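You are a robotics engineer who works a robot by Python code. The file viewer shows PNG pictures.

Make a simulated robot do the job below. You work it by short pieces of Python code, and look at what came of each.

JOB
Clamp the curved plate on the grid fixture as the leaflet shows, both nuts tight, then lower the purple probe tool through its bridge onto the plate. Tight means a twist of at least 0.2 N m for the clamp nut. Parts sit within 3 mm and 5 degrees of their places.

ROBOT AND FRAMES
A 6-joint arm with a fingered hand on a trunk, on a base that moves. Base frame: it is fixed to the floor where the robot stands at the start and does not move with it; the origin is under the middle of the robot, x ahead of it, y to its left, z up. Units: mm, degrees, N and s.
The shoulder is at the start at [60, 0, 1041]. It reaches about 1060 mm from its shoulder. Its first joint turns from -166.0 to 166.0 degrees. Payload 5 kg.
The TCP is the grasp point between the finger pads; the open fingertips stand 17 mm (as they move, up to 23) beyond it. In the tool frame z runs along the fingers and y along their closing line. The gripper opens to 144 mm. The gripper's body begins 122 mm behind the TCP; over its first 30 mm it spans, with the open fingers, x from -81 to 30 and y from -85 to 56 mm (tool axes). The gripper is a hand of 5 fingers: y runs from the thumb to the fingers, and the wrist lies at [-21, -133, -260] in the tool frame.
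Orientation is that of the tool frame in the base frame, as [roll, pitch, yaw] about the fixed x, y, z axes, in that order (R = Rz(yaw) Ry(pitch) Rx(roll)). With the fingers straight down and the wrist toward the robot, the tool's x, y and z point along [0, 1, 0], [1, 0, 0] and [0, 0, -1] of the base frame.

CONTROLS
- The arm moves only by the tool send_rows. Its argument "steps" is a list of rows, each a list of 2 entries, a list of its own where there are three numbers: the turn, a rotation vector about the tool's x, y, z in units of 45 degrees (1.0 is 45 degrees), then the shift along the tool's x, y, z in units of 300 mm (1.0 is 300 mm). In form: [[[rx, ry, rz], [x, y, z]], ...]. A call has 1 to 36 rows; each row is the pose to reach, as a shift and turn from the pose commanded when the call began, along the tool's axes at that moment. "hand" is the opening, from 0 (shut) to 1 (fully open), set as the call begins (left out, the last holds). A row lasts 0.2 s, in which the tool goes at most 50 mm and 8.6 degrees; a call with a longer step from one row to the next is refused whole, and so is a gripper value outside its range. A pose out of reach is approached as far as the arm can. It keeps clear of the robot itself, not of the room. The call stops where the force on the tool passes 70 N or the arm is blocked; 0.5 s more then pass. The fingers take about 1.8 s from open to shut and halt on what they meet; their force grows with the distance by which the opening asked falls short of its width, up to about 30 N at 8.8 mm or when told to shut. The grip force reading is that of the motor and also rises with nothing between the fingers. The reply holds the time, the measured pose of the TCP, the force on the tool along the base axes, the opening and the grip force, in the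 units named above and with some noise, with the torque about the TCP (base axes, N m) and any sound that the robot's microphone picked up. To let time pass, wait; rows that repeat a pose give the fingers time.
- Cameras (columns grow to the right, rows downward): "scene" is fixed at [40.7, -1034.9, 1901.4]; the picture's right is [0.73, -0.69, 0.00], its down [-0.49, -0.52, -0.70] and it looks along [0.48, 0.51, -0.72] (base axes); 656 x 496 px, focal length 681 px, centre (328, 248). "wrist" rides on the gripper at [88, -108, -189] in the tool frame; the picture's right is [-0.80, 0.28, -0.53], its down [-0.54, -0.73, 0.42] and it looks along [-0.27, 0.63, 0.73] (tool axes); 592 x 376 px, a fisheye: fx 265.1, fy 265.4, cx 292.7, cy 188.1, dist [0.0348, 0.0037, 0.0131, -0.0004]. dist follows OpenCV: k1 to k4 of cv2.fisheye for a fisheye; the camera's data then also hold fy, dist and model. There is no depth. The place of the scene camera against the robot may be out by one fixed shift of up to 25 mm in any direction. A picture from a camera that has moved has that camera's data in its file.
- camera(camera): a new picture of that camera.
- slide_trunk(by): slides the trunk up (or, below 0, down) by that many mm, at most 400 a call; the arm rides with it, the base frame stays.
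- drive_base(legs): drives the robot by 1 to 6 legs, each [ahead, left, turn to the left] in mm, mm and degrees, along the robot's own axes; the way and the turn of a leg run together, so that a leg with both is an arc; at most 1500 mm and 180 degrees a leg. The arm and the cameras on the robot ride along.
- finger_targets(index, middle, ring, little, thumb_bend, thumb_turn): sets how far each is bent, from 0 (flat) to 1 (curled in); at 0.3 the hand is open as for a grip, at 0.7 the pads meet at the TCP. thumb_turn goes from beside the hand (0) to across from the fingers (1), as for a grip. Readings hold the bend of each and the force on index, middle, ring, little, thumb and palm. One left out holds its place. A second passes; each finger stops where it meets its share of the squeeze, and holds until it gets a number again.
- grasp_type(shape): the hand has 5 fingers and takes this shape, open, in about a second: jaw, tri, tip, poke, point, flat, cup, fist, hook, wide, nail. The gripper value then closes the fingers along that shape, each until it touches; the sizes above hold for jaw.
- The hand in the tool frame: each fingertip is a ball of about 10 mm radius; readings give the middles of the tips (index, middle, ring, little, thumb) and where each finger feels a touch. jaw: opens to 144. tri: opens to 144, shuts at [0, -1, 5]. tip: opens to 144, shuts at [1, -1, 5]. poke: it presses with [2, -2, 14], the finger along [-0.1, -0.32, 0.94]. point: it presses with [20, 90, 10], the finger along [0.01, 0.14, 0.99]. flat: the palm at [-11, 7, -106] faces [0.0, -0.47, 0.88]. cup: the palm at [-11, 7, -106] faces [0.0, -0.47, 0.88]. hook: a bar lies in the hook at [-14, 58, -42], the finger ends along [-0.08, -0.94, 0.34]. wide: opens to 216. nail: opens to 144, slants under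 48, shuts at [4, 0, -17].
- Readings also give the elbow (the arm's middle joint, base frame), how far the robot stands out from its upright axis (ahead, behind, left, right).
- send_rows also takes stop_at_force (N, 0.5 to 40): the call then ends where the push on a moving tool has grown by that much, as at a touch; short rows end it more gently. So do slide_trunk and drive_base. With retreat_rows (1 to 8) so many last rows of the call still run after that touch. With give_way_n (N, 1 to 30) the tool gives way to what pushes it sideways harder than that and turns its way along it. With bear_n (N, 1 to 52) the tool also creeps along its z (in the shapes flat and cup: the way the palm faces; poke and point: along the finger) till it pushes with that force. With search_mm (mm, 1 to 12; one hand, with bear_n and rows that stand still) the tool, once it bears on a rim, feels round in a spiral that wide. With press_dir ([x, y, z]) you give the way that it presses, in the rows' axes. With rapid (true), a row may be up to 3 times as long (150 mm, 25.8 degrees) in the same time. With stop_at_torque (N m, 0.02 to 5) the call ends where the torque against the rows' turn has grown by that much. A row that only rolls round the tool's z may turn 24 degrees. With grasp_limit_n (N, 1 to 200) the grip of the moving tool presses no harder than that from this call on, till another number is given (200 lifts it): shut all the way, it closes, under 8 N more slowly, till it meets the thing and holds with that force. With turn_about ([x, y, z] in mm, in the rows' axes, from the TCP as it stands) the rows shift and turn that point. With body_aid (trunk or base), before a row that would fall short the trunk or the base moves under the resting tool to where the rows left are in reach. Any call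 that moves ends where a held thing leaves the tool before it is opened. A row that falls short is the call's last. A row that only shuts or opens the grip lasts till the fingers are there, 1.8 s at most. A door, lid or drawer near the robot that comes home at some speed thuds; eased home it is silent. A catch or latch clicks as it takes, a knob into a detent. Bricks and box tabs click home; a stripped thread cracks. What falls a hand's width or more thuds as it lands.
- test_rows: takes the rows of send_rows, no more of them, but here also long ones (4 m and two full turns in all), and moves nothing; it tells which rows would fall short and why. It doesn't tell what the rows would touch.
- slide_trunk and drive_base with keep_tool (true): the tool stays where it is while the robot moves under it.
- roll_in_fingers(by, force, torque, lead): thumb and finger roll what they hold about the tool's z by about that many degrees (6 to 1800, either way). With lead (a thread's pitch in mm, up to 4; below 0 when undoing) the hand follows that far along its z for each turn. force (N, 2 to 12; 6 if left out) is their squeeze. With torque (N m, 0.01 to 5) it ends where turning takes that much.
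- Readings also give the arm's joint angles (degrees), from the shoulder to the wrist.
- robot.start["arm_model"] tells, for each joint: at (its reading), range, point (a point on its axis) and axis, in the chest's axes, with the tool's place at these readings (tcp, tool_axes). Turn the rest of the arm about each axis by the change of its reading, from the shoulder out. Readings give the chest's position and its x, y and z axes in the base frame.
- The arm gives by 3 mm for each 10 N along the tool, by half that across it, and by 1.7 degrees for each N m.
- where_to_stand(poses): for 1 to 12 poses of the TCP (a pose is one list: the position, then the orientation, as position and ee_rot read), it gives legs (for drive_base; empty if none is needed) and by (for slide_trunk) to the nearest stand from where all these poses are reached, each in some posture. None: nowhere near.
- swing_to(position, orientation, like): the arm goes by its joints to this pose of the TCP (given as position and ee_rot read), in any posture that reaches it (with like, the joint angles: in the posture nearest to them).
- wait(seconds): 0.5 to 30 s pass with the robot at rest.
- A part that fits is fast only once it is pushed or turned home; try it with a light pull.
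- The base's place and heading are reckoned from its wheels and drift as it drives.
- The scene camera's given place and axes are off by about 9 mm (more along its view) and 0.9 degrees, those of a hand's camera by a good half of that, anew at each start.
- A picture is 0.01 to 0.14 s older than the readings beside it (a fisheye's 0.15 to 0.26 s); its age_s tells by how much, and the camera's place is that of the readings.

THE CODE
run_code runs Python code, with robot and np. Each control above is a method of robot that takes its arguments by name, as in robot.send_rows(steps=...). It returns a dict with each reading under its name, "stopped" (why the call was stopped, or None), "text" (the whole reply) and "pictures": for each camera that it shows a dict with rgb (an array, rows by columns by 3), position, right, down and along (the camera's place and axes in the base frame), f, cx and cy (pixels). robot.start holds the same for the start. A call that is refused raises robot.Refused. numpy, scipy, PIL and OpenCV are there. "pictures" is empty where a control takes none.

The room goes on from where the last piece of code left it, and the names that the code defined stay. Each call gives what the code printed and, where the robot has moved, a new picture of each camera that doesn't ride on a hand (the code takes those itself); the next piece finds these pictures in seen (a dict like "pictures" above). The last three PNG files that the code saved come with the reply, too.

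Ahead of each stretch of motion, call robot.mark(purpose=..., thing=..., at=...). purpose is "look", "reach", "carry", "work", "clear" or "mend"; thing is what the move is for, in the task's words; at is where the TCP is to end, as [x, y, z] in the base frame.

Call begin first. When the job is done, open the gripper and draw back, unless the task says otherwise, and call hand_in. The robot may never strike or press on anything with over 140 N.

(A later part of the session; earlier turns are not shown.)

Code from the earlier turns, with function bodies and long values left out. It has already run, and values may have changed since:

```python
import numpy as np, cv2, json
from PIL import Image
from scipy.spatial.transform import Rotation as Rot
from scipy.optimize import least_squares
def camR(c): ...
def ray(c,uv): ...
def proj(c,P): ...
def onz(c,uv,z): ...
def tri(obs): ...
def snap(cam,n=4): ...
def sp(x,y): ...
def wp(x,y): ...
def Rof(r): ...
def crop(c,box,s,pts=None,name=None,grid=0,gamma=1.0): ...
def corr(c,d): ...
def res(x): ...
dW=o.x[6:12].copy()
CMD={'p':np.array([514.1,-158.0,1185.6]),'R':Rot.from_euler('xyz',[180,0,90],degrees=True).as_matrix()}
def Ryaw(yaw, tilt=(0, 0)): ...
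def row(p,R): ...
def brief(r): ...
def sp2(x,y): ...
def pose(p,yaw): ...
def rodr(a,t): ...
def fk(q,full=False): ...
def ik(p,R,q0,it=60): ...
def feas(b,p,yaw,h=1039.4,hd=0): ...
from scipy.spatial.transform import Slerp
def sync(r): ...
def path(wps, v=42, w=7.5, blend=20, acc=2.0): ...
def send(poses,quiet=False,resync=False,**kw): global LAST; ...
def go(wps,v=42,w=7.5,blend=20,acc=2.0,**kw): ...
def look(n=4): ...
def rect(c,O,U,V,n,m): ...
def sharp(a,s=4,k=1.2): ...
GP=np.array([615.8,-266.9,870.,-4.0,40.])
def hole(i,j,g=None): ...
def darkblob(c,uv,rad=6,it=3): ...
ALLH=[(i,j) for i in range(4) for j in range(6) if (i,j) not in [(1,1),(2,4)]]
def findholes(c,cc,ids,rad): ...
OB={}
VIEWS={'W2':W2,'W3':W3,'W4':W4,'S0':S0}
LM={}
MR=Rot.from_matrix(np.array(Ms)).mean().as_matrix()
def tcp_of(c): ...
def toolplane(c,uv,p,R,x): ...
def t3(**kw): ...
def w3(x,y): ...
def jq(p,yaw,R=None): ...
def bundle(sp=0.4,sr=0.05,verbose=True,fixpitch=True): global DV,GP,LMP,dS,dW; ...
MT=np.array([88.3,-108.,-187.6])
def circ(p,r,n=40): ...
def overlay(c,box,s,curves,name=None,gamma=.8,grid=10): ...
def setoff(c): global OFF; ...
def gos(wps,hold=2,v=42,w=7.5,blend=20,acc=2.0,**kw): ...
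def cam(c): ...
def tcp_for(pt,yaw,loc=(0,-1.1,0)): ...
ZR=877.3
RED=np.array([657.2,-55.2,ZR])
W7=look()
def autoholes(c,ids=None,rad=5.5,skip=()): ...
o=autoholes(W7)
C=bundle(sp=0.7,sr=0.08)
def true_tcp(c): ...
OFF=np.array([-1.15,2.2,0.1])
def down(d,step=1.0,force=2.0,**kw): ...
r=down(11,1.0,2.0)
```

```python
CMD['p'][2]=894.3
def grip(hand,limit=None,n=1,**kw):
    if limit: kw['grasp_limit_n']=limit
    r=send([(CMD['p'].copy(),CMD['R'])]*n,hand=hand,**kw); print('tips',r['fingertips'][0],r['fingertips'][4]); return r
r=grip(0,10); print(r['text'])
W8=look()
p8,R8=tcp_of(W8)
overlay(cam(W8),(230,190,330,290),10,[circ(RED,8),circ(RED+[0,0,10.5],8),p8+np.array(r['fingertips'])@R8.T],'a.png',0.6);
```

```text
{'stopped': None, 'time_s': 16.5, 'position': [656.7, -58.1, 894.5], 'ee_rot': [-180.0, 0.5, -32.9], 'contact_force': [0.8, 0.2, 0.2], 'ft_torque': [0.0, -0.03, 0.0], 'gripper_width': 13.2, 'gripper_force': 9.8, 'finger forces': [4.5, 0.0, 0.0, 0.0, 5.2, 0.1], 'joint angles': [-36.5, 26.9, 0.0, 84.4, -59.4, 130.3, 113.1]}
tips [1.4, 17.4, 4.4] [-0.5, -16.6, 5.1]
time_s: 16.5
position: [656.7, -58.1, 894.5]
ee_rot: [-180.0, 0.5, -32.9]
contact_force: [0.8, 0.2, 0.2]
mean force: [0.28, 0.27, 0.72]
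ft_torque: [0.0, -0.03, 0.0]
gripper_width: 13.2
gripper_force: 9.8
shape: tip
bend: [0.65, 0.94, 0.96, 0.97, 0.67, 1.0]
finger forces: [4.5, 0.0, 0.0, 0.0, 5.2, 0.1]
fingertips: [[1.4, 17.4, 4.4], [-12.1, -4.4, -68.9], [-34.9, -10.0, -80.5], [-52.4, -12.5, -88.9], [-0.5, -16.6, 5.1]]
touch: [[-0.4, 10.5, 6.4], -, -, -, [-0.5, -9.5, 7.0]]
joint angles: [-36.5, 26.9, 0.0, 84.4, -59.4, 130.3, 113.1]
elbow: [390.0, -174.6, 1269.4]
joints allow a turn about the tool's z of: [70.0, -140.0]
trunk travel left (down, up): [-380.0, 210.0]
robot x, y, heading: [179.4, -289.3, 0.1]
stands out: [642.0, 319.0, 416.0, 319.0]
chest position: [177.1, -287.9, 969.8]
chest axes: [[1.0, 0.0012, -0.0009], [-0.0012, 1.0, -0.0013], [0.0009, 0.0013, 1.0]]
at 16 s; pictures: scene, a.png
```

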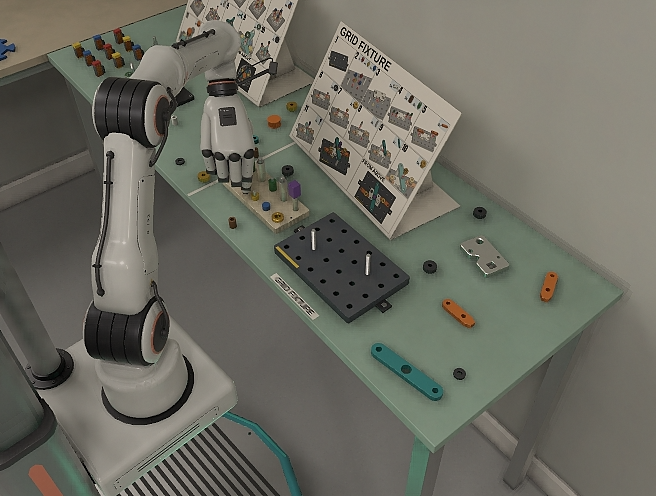

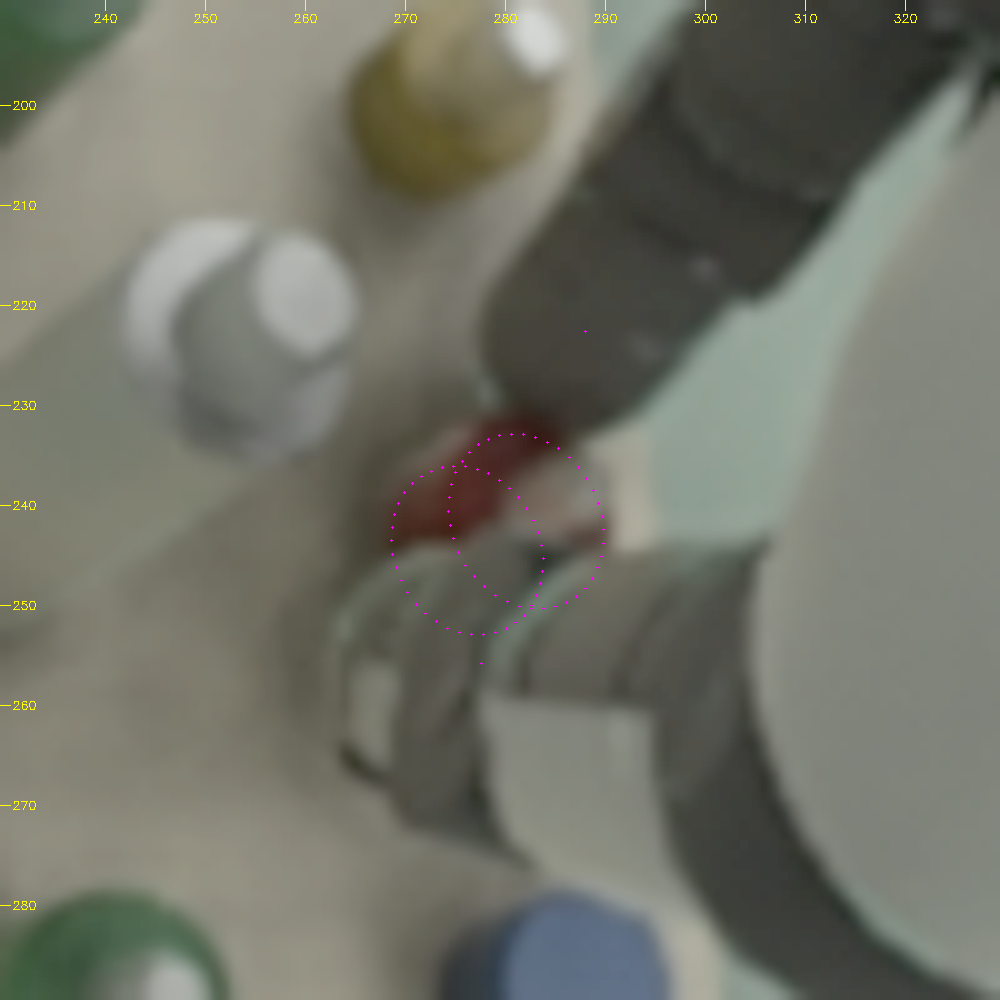

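```python
def zon(c,uv,xy):
    d=ray(c,uv)[0]; o=c['position']; t=((np.array(xy[:2])-o[:2])@d[:2])/(d[:2]@d[:2]); P=o+t*d; return P
print('stud top',zon(C['W7'],(274.6,34.6),hole(1,1)),hole(1,1))
robot.mark(purpose='carry',thing='red locating pin',at=[float(v) for v in hole(2,3)+[0,0,17]])
p=CMD['p']+OFF
r=gos([(p+[0,0,45],CMD['R'])],v=12,hold=2); print(r['fingertips'][0],r['fingertips'][4],r.get('touch'))
W9=look(); S9=snap('scene',8)
a=crop(W9,(240,200,320,280),10,None,None,10,0.6); b=crop(S9,(215,140,295,220),10,None,None,10,.7)
Image.fromarray(np.hstack([a,b])).save('a.png')
```

```text
stud top [ 643.6  -303.06  935.05] [ 642.67 -302.61  880.56]
{'stopped': None, 'time_s': 18.2, 'position': [656.1, -59.8, 937.6], 'ee_rot': [180.0, 0.4, -32.9], 'contact_force': [0.1, 0.1, -1.1], 'ft_torque': [0.03, -0.03, -0.02], 'gripper_width': 13.8, 'gripper_force': 4.1, 'finger forces': [3.7, 0.1, 0.1, 0.0, 3.5, 0.0], 'joint angles': [-36.5, 25.1, 0.0, 80.7, -66.5, 140.0, 105.0]}
[1.1, 17.3, 6.1] [0.6, -16.8, 3.9] [[0.2, 10.0, 7.5], None, None, None, [-0.2, -7.9, 7.7]]
at 18 s; pictures: scene, a.png
```

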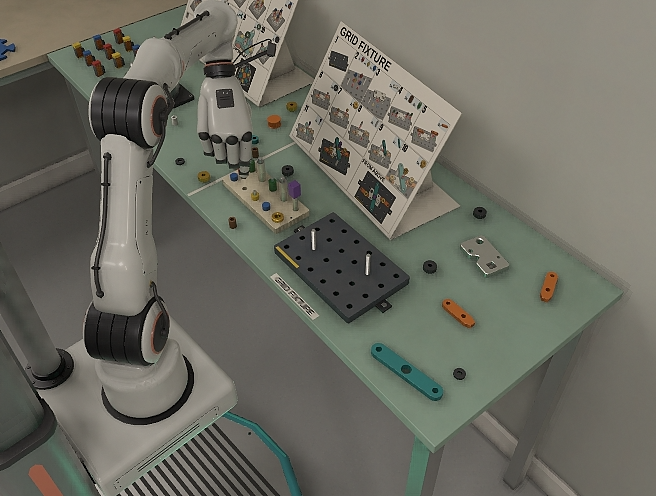

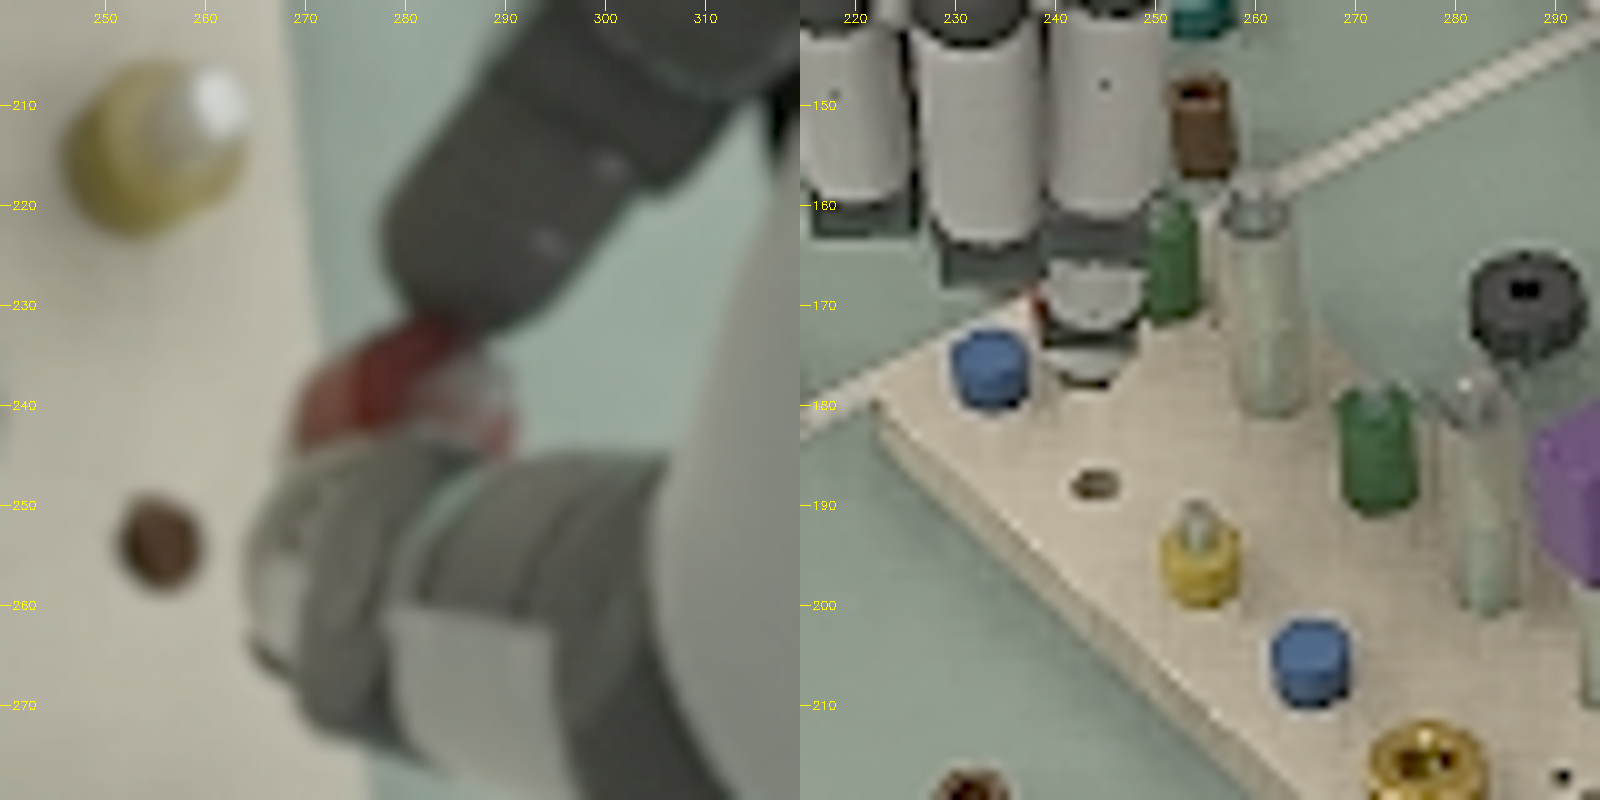

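```python
ZF=GP[2]
loc=np.array([-0.3,0.0,0])
t=tcp_for(hole(2,3),-49,loc); p=CMD['p']+OFF
r=gos([([p[0]-5,p[1]-10,985],Ryaw(-33)),([t[0],t[1],985],Ryaw(-49)),([t[0],t[1],ZF+38],Ryaw(-49))],blend=25,hold=2); print(r['fingertips'][0],r['fingertips'][4],r.get('touch'))
W10=look(); S10=snap('scene',8)
o=autoholes(W10); print(o.keys())
crop(W10,(100,100,400,376),4,list(o.values()),'a.png',10,.6);
```

```text
{'stopped': None, 'time_s': 21.7, 'position': [677.2, -388.1, 915.5], 'ee_rot': [-180.0, 0.3, -48.7], 'contact_force': [-0.1, -0.7, -0.4], 'ft_torque': [-0.03, 0.01, 0.02], 'gripper_width': 14.6, 'gripper_force': 4.7, 'finger forces': [3.3, 0.0, 0.1, 0.0, 3.3, 0.1], 'joint angles': [-0.3, 15.6, 0.0, 97.2, -63.3, 118.7, 102.3]}
[0.2, 16.3, 4.8] [1.1, -17.2, 4.1] [[0.0, 10.6, 6.9], None, None, None, [-0.1, -8.3, 6.7]]
dict_keys([(0, 0), (0, 1), (0, 5), (1, 0), (1, 3), (1, 5), (2, 0), (2, 1), (2, 2), (2, 3), (2, 5), (3, 1), (3, 2), (3, 3), (3, 4), (3, 5)])
at 22 s; pictures: scene, a.png
```

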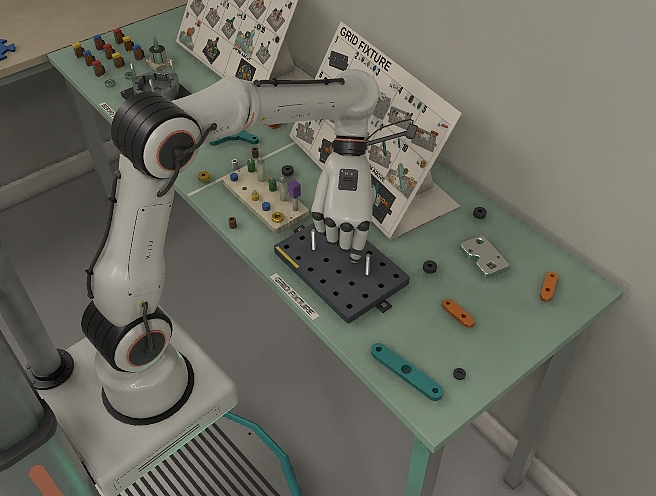

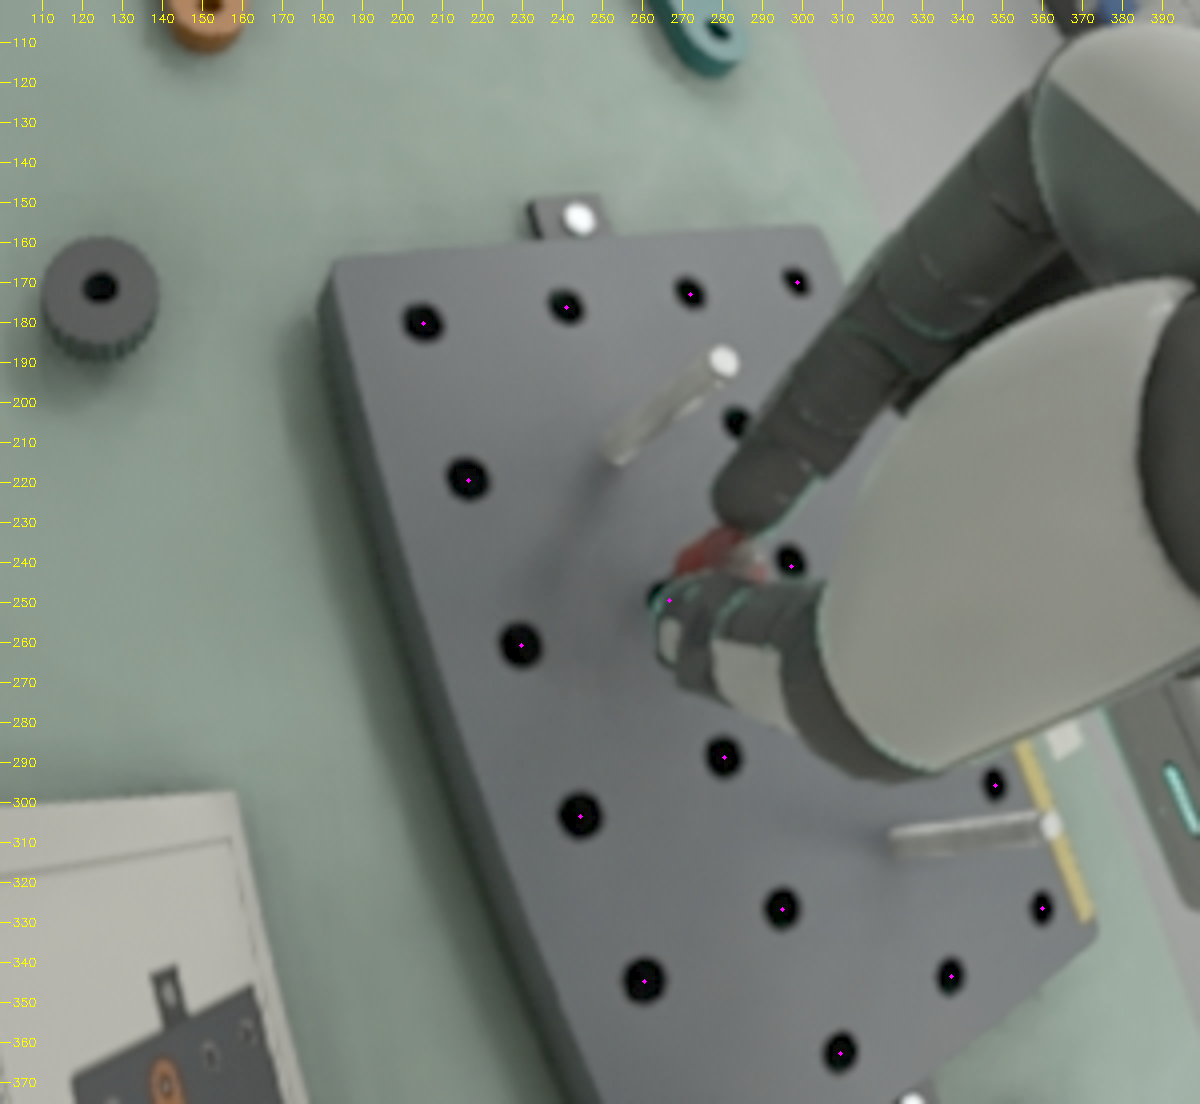

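```python
def localize(c,ob,extra=(),sp=1.0,sr=0.12):
    cc=cam(c); P=np.array([hole(*h) for h in ob]+[e[0] for e in extra]); U=np.array(list(ob.values())+[e[1] for e in extra])
    def res(x): return np.r_[((proj(corr(cc,x),P)-U)/0.15).ravel(),x[:3]/sp,x[3:]/sr]
    o=least_squares(res,np.zeros(6),loss='soft_l1',f_scale=2); c2=corr(cc,o.x)
    p,R=true_tcp(c2)
    print('loc n',len(P),'rms %.2f'%np.sqrt(((proj(c2,P)-U)**2).mean()),'corr',o.x,'tcp',p,'OFF',p-CMD['p'],'rot',np.degrees(Rot.from_matrix(CMD['R'].T@R).as_rotvec()))
    return c2,p,R
def toolcam(c):
    cm={k:v for k,v in c.items()}; cm.update(position=MT,right=MR[:,0],down=MR[:,1],along=MR[:,2]); return corr(cm,dW)
for h in [(2,3),(1,3)]: o.pop(h,None)
VIEWS['W10']=W10; OB['W10']=o
C=bundle(sp=0.7,sr=0.08)
c2,p,R=localize(W10,o); print('hole in tool',(hole(2,3)-p)@R)
ims=[]
for W in (W8,W10):
    ims.append(overlay(toolcam(W),(260,222,300,262),20,[circ([0,0,6.5],8.2),circ([0,0,17],8.2),circ([0,0,-2],1.5,10)],None,.6,5))
Image.fromarray(np.hstack(ims)).save('a.png')
```

```text
dW [ 5.22  3.91  0.98 -0.37  0.31 -0.39] +- [0.88 0.99 1.94 0.1  0.09 0.12]
dS [-18.67  11.72   1.37  -0.88  -0.72  -0.01]
GP [ 605.95 -259.93  880.46   -4.09   40.  ] +- [1.06 0.83 1.97 0.15 0.01]
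W3 22 rms 0.05 [-0.96 -0.65  0.59 -0.09 -0.02  0.01]
W4 6 rms 0.05 [ 0.98  0.24  1.11  0.09 -0.1   0.04]
S0 20 rms 0.07 None
W6 20 rms 0.06 [ 0.05 -0.71 -0.17  0.03 -0.03 -0.03]
W7 17 rms 0.04 [ 0.05  0.59  0.   -0.04  0.02  0.02]
W10 14 rms 0.05 [-0.03 -0.02  0.15  0.02  0.02 -0.  ]
bnut [770.86 -69.73 876.39] 0.09
scr1 [685.16   0.63 877.47] 0.18
scr2 [ 670.84 -198.8   878.  ] 0.05
blue1 [659.91 -13.95 887.04] 0.02
red [657.04 -55.91 887.99] 0.22
yellow [654.33 -97.16 887.68] 0.18
blue2 [ 650.89 -139.22  887.86] 0.01
bush [ 647.7  -181.54  885.09] 0.24
green1 [707.83 -17.2  900.32] 0.20
green2 [ 701.77 -101.15  900.55] 0.17
post1 [704.52 -59.06 928.89] 0.22
post2 [ 698.62 -142.85  929.92] 0.05
tip res [-0.01  0.27]
tip res [0.49 0.75]
loc n 14 rms 0.05 corr [-0.12  0.06  0.14  0.04  0.04 -0.  ] tcp [ 675.39 -387.4   916.01] OFF [-2.68  0.35 -2.44] rot [ 0.02 -0.35 -0.35]
hole in tool [-0.15 -2.71 35.56]
at 22 s; pictures: a.png
```

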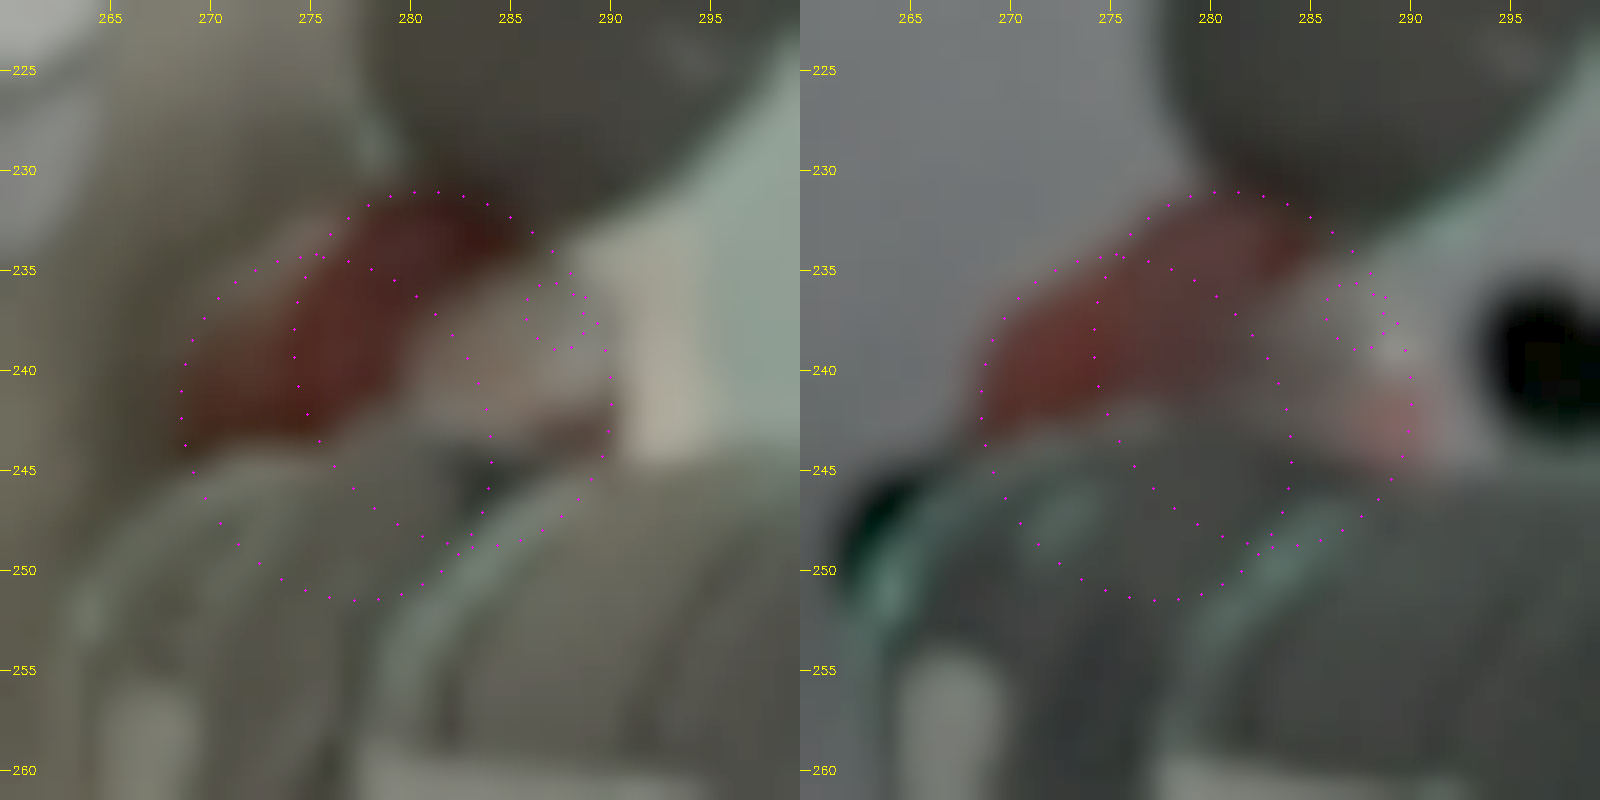

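```python
def rebase(p,R):
    global OFF
    CMD['p']=np.array(p,float).copy(); CMD['R']=R.copy(); OFF=np.zeros(3)
def insert(xy,R,z0,z1,step=1.5,force=3.0,lead=2,**kw):
    # slide over to xy while coming down to z0, then go down to z1 with a force stop
    p0=CMD['p'].copy(); a=np.array([xy[0],xy[1],z0]); sl=Slerp([0,1],Rot.from_matrix([CMD['R'],R]))
    ps=[(p0+(a-p0)*(i+1)/lead,sl((i+1)/lead).as_matrix()) for i in range(lead)]
    n=int(np.ceil((z0-z1)/step)); ps+=[(np.array([xy[0],xy[1],max(z1,z0-step*(i+1))]),R) for i in range(n)]
    r=send(ps,stop_at_force=force,**kw)
    if r['stopped']:
        CMD['p']=np.array([xy[0],xy[1],r['position'][2]-max(0,r['contact_force'][2])*0.3]); CMD['R']=R
    print('tips',r['fingertips'][0],r['fingertips'][4],r.get('touch'))
    return r
rebase(p,R); ZF=GP[2]
t=tcp_for(hole(2,3),-49,(0,0,0))
r=insert(t,Ryaw(-49),914,ZF+14,1.2,3.0)
W11=look(); o=autoholes(W11,skip=[(2,3),(1,3),(1,4)]); c2,p,R=localize(W11,o); print('hole in tool',(hole(2,3)-p)@R)
overlay(c2,(240,200,320,280),12,[circ(hole(2,3),8.2),circ(hole(2,3)+[0,0,10.5],8.2)],'a.png',.6,5);
```

```text
{'stopped': 'stopped in row 10: the held thing left the tool; the commanded pose is now the measured one', 'time_s': 24.1, 'position': [678.1, -384.0, 906.1], 'ee_rot': [180.0, -0.2, -49.3], 'contact_force': [0.9, -0.5, 0.6], 'ft_torque': [-0.01, 0.01, 0.01], 'gripper_width': 12.2, 'gripper_force': 6.4, 'finger forces': [0.0, 0.0, 0.0, 0.0, 0.0, 0.0], 'joint angles': [-0.8, 16.3, 0.0, 97.9, -62.2, 117.2, 104.9]}
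tips [0.4, 16.4, 5.7] [0.1, -14.0, 3.8] None
loc n 14 rms 0.05 corr [-0.91 -0.32  1.26  0.01  0.05  0.01] tcp [ 676.12 -384.    905.63] OFF [-1.08  1.32 -0.29] rot [-0.07  0.12  0.2 ]
hole in tool [ 1.65  0.02 25.18]
at 24 s; pictures: scene, a.png
```

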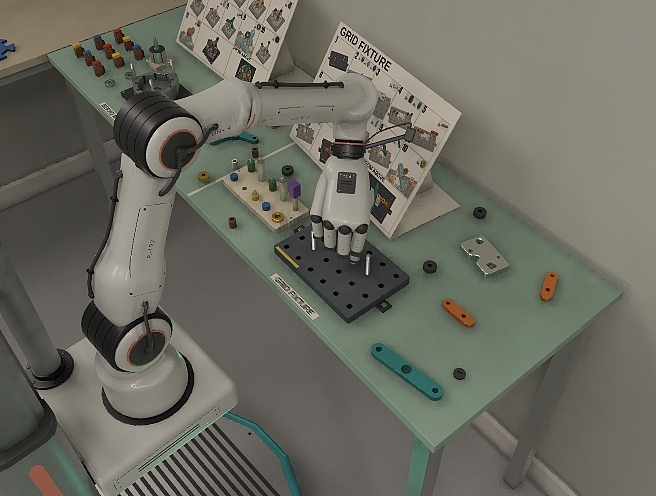

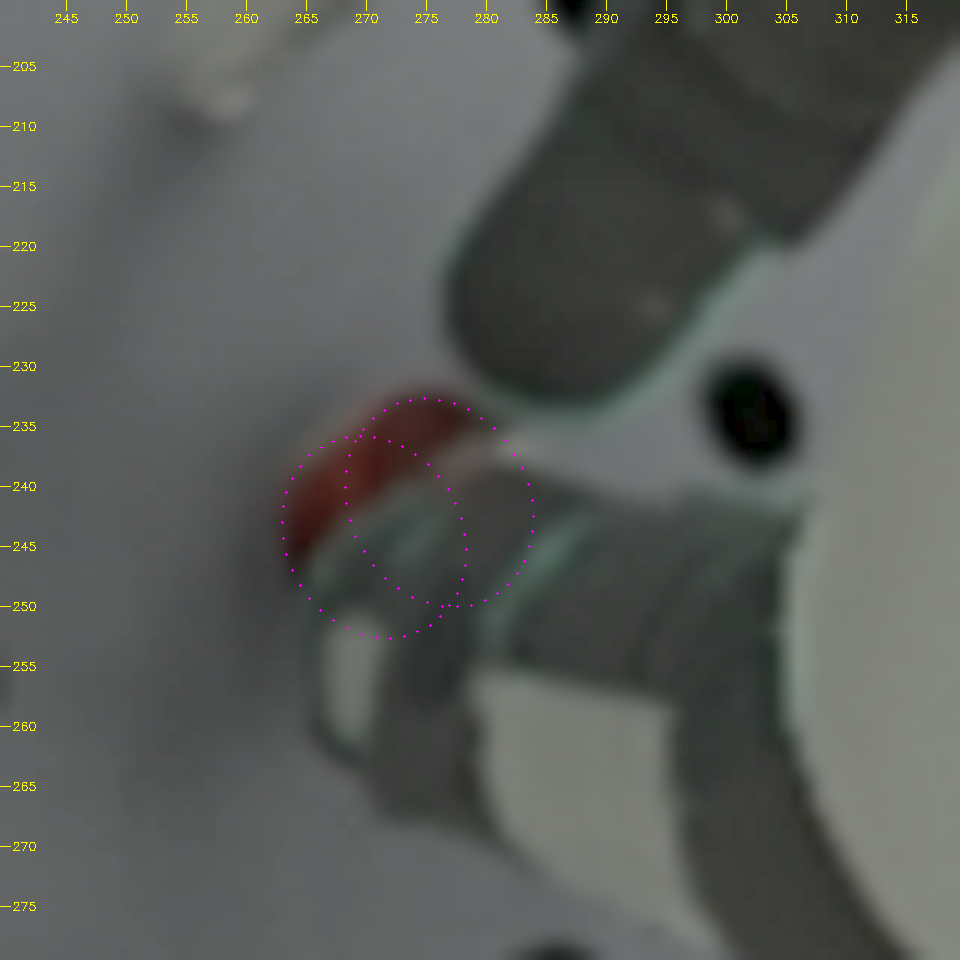

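```python
rebase(p,R)
YEL=np.array([654.3,-97.1,ZR])
robot.mark(purpose='reach',thing='yellow locating pin',at=[654,-97,885])
r=gos([([p[0],p[1],975],Ryaw(-49)),([645,-200,978],Ryaw(-30)),([650,-97,965],Ryaw(-22))],blend=25,hold=0,hand=0.19)
r=robot.grasp_type(shape='nail'); LAST=r; print(r['text'])
W12=look(); S12=snap('scene',8)
crop(W12,(150,100,450,376),4,None,'a.png',10,.6);
```

```text
{'stopped': None, 'time_s': 26.9, 'position': [653.3, -97.5, 967.1], 'ee_rot': [-180.0, -0.2, -22.3], 'contact_force': [-1.0, -0.1, 0.7], 'ft_torque': [0.02, -0.01, 0.0], 'gripper_width': 27.8, 'gripper_force': 0.1, 'finger forces': [0.0, 0.0, 0.0, 0.1, 0.0, 0.0], 'joint angles': [-35.8, 17.5, 0.0, 87.6, -70.1, 135.5, 97.2]}
time_s: 27.8
position: [653.7, -97.3, 967.2]
ee_rot: [-179.9, 0.0, -22.3]
contact_force: [1.1, 0.0, -0.6]
ft_torque: [0.0, 0.02, 0.01]
gripper_width: 139.4
gripper_force: 0.0
shape: nail
bend: [0.31, 0.93, 0.95, 0.96, 0.31, 0.97]
finger forces: [0.0, 0.0, 0.1, 0.0, 0.0, 0.0]
fingertips: [[1.4, 77.5, 4.9], [-12.7, -5.0, -67.1], [-35.4, -9.7, -78.7], [-51.7, -11.2, -88.2], [-0.6, -81.7, 3.1]]
joint angles: [-35.7, 17.4, 0.0, 87.6, -69.8, 135.2, 97.3]
elbow: [353.8, -207.3, 1294.7]
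trunk travel left (down, up): [-380.0, 210.0]
robot x, y, heading: [179.4, -289.3, 0.1]
stands out: [624.0, 319.0, 385.0, 319.0]
chest position: [176.7, -287.2, 970.0]
chest axes: [[1.0, 0.0012, -0.0008], [-0.0012, 1.0, -0.0012], [0.0008, 0.0012, 1.0]]
at 28 s; pictures: scene, a.png
```

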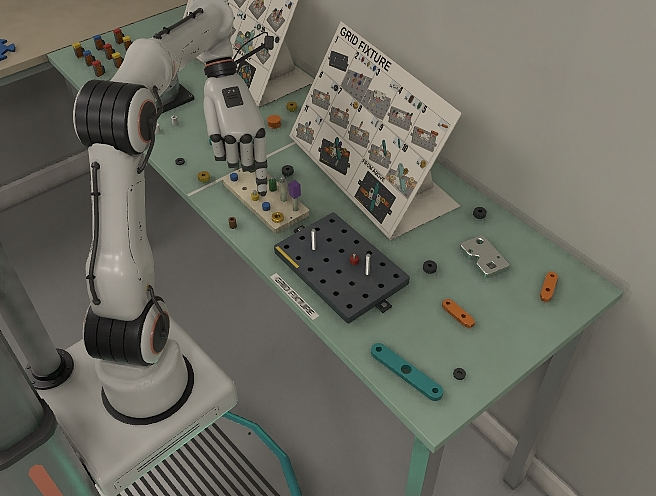

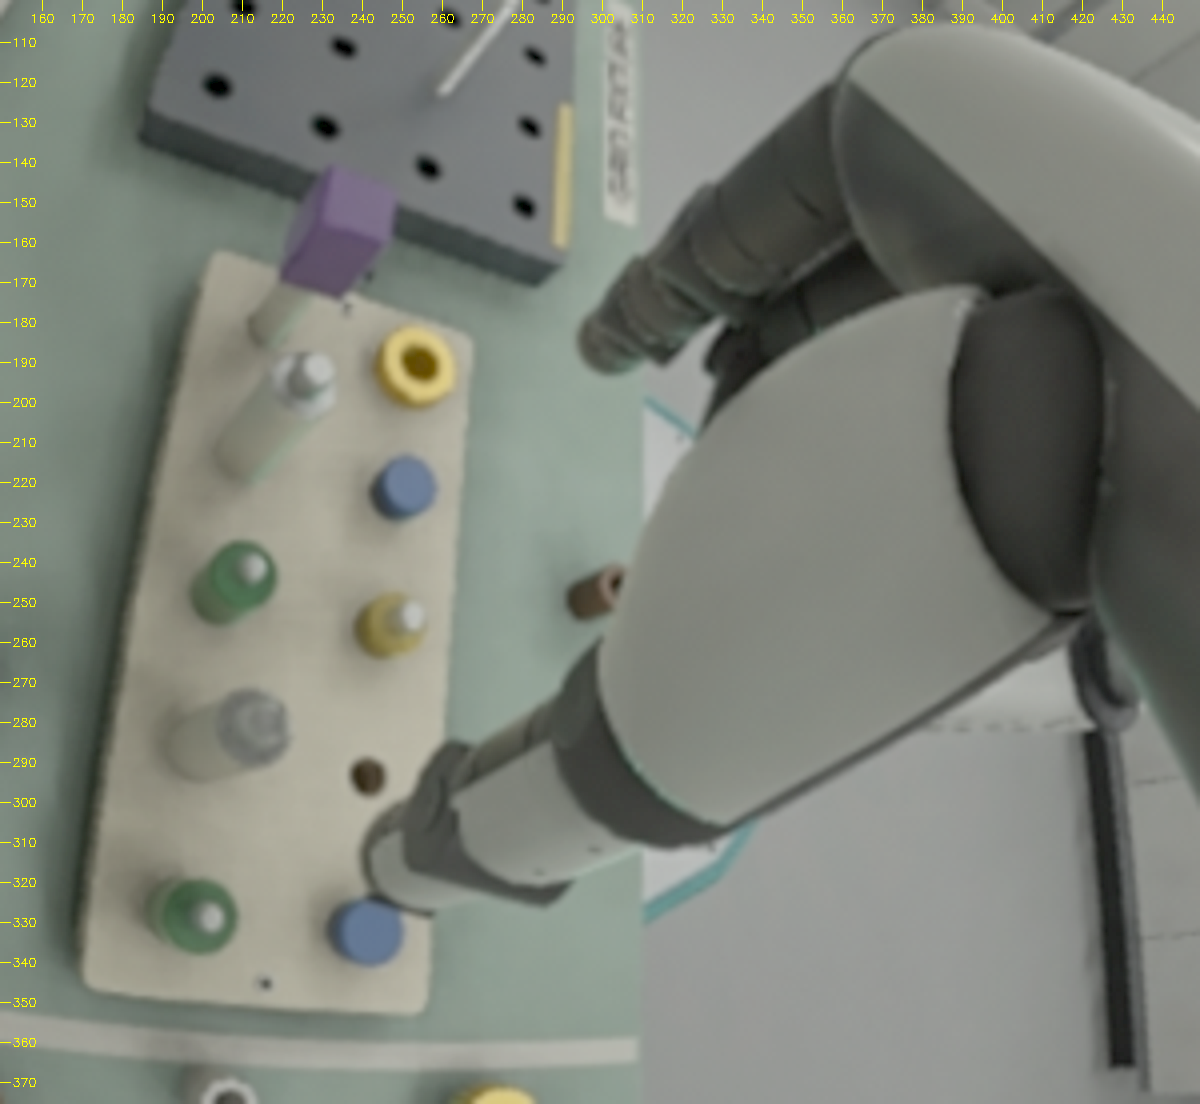

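```python
o=autoholes(W12,skip=[(2,3)]); ex=[(LMP['scr1'],darkblob(W12,(215.6,345.2),3) if darkblob(W12,(215.6,345.2),3) is not None else np.array((215.6,345.2)))]
c2,p,R=localize(W12,o,ex); rebase(p,R)
r=gos([([654,-97,945],Ryaw(-22))],v=4,hold=2,hand=0.185); print(r['text'])
W13=look(); S13=snap('scene',8)
tc=toolcam(W13)
a=crop(W13,(220,130,380,320),6,proj(tc,np.array(r['fingertips'])[[0,4]]),None,10,.6); b=crop(S13,(205,110,300,224),10,None,None,10,.7)
Image.fromarray(np.hstack([a,b])).save('a.png')
```

```text
loc n 22 rms 0.12 corr [-1.5  -0.46 -0.71 -0.01  0.03  0.06] tcp [653.13 -96.52 966.29] OFF [3.13 0.48 1.29] rot [ 0.19 -0.03  0.25]
{'stopped': None, 'time_s': 32.0, 'position': [653.5, -96.8, 944.0], 'ee_rot': [180.0, 0.1, -22.0], 'contact_force': [0.5, 0.0, 0.2], 'ft_torque': [-0.02, -0.01, -0.04], 'gripper_width': 28.0, 'gripper_force': 0.1, 'finger forces': [0.0, 0.0, 0.1, 0.0, 0.0, 0.1], 'joint angles': [-35.8, 18.3, 0.0, 89.6, -66.7, 130.7, 101.1]}
time_s: 32.0
position: [653.5, -96.8, 944.0]
ee_rot: [180.0, 0.1, -22.0]
contact_force: [0.5, 0.0, 0.2]
mean force: [-0.08, 0.1, -0.47]
ft_torque: [-0.02, -0.01, -0.04]
gripper_width: 28.0
gripper_force: 0.1
shape: nail
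bend: [0.72, 0.93, 0.95, 0.96, 0.48, 1.0]
finger forces: [0.0, 0.0, 0.1, 0.0, 0.0, 0.1]
fingertips: [[2.8, 24.4, -16.2], [-12.7, -5.0, -67.1], [-35.4, -9.7, -78.7], [-52.7, -12.5, -87.1], [2.5, -24.7, -18.0]]
joint angles: [-35.8, 18.3, 0.0, 89.6, -66.7, 130.7, 101.1]
elbow: [356.8, -205.2, 1295.7]
joints allow a turn about the tool's z of: [90.0, -130.0]
trunk travel left (down, up): [-380.0, 210.0]
robot x, y, heading: [179.4, -289.3, 0.1]
stands out: [624.0, 319.0, 385.0, 319.0]
chest position: [176.7, -287.2, 970.0]
chest axes: [[1.0, 0.0012, -0.0008], [-0.0012, 1.0, -0.0012], [0.0008, 0.0012, 1.0]]
at 32 s; pictures: scene, a.png
```

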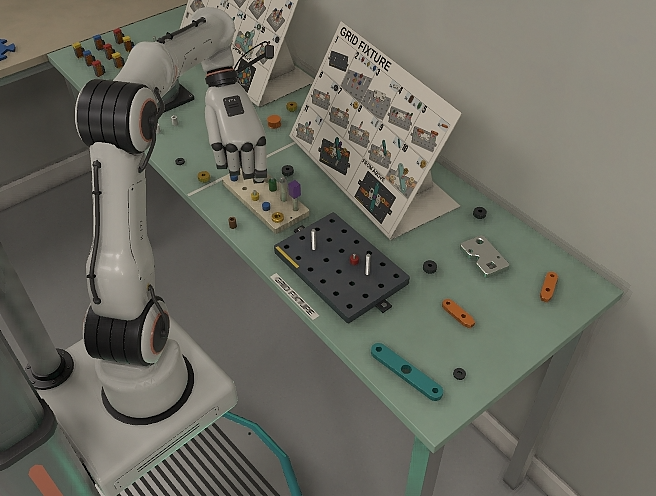

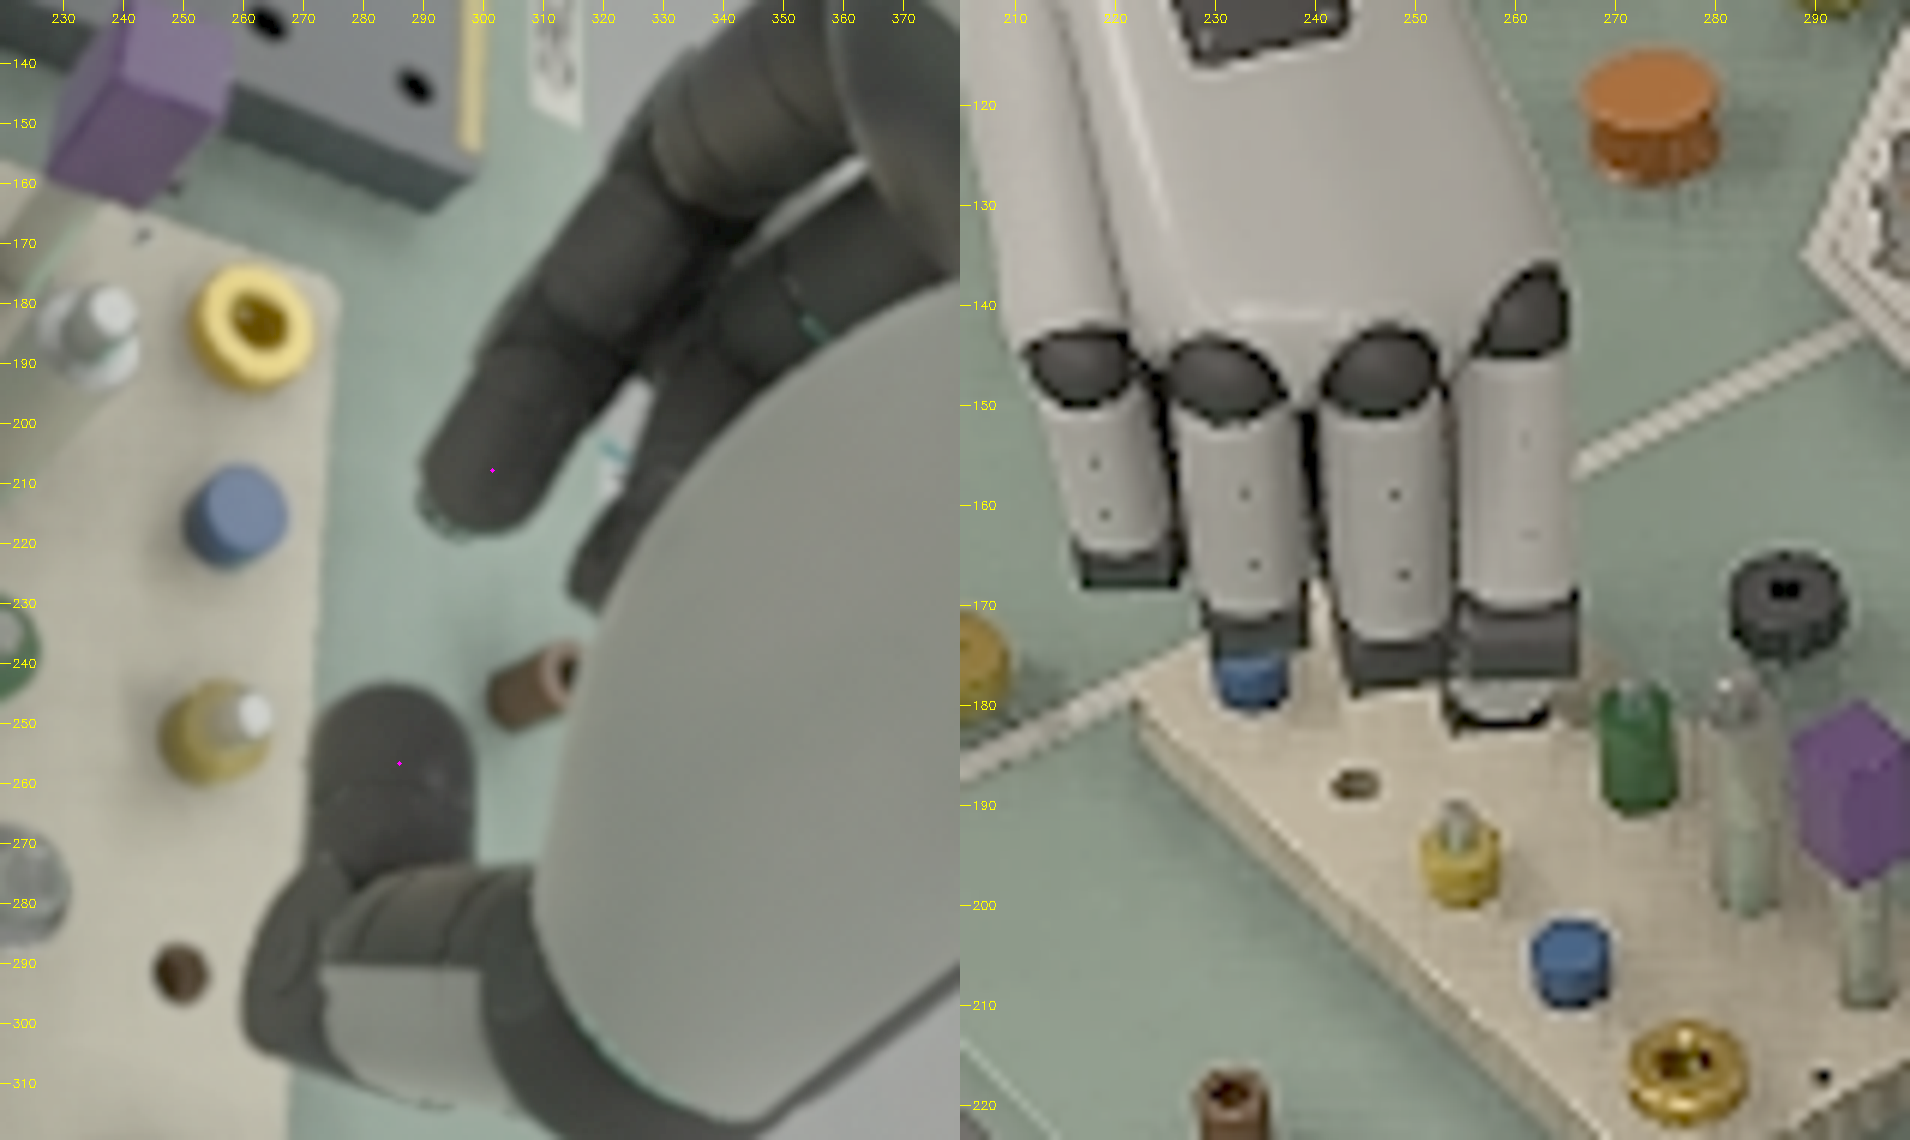

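```python
I3=np.eye(3); z3=np.zeros(3)
for n,uv,x in [('idx DIP',(313,190),4),('idx PIP',(340,160),7),('thumb IP',(283,294),2.5),('nail',(293,217.5),2.8)]:
    print(n,toolplane(tc,[uv],z3,I3,x))
for z in (-20,-30,-40): 
    d=ray(tc,[(259.5,297)])[0]; print('thumb knuckle edge',tc['position']+d*(z-tc['position'][2])/d[2])
o=autoholes(W13,skip=[(2,3)]); ex=[(LMP['scr2'],(243.3,168.8))]
rh=darkblob(W13,(249.3,291.8),8); print(rh)
c2,p,R=localize(W13,o,ex)
print('red slot',onz(c2,rh,ZR+.2),LMP['red'])
overlay(c2,(220,160,320,310),8,[circ(YEL,8.2),circ(YEL+[0,0,10.5],8.2),circ(LMP['blue2'],8.2),circ(LMP['bush'],12)],'a.png');
```

```text
idx DIP [[  4.    37.49 -29.24]]
idx PIP [[  7.    47.55 -65.34]]
thumb IP [[  2.5  -57.49 -32.85]]
nail [[ 2.8  18.29 -5.64]]
thumb knuckle edge [ 12.23 -62.93 -20.  ]
thumb knuckle edge [ 16.37 -65.66 -30.  ]
thumb knuckle edge [ 20.5  -68.38 -40.  ]
[249.59 291.89]
loc n 22 rms 0.16 corr [-0.18  0.08 -0.29 -0.02  0.06  0.01] tcp [653.35 -96.04 944.81] OFF [-0.65  0.96 -0.19] rot [-0.02  0.   -0.1 ]
red slot [[657.05 -55.56 877.5 ]] [657.04 -55.91 887.99]
at 32 s; pictures: a.png
```

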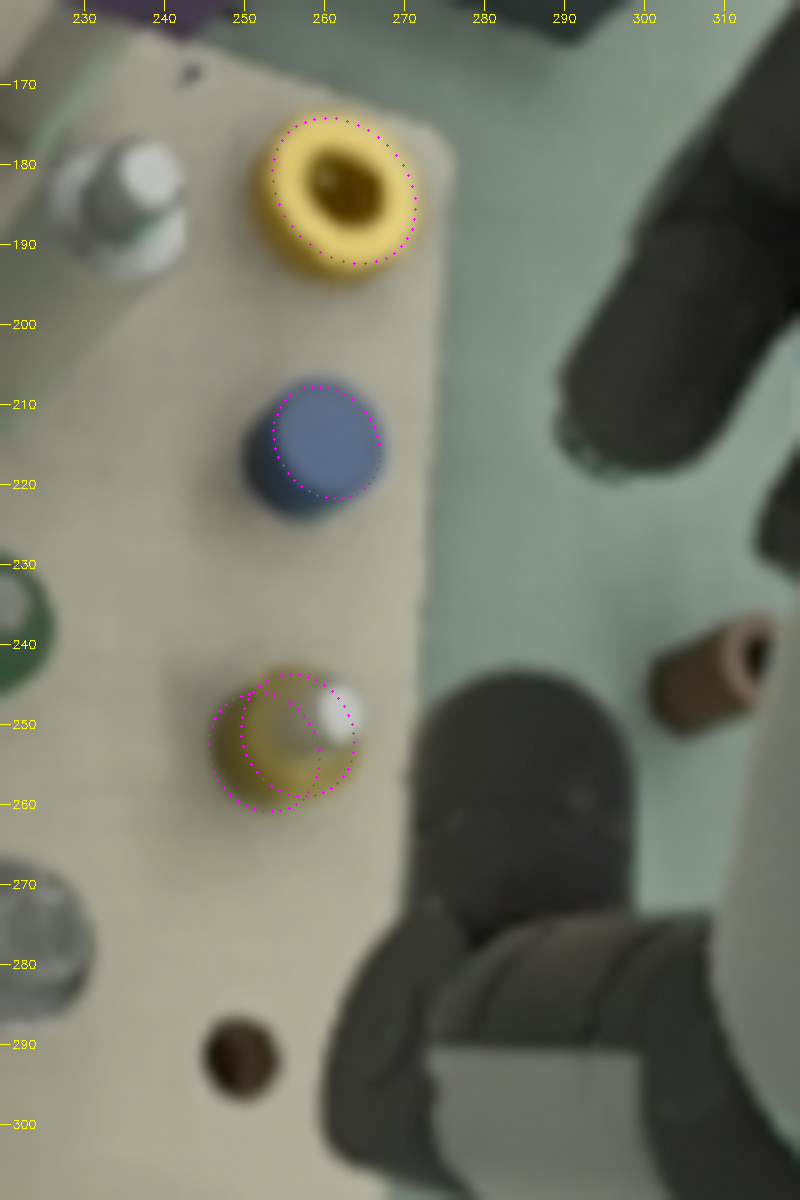

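```python
rebase(p,R)
YEL=np.array([654.2,-96.9,ZR]); NL=(3.0,0,0)
t=tcp_for(YEL,-27,NL)
ps=path([([t[0],t[1],925],Ryaw(-27)),([t[0],t[1],881],Ryaw(-27))],v=12,blend=8); ps+=[ps[-1]]*2
r=send(ps,stop_at_force=3)
W14=look(); o=autoholes(W14,skip=[(2,3)]); rh=darkblob(W14,proj(cam(W14),LMP['scr1'])[0],3.5)
c2,p,R=localize(W14,o,[(LMP['scr1'],rh)] if rh is not None else []); print('yellow in tool',(YEL-p)@R)
overlay(c2,(220,160,340,310),8,[circ(YEL,8.2),circ(YEL+[0,0,10.5],8.2),circ(LMP['blue2'],8.2),circ(LMP['green2'],8.2)],'a.png');
```

```text
{'stopped': None, 'time_s': 35.4, 'position': [650.6, -98.5, 881.1], 'ee_rot': [-180.0, -0.1, -27.1], 'contact_force': [0.6, -0.8, 0.2], 'ft_torque': [0.0, -0.04, 0.01], 'gripper_width': 28.0, 'gripper_force': 0.0, 'finger forces': [0.0, 0.0, 0.0, 0.1, 0.0, 0.1], 'joint angles': [-35.0, 22.0, 0.0, 93.6, -57.9, 120.7, 113.6]}
loc n 19 rms 0.11 corr [-1.04 -0.94  0.23 -0.01 -0.06  0.05] tcp [651.33 -97.42 880.43] OFF [-0.2  -1.88 -0.57] rot [-0.07  0.18  0.07]
yellow in tool [ 2.31 -1.77  3.14]
at 35 s; pictures: scene, a.png
```

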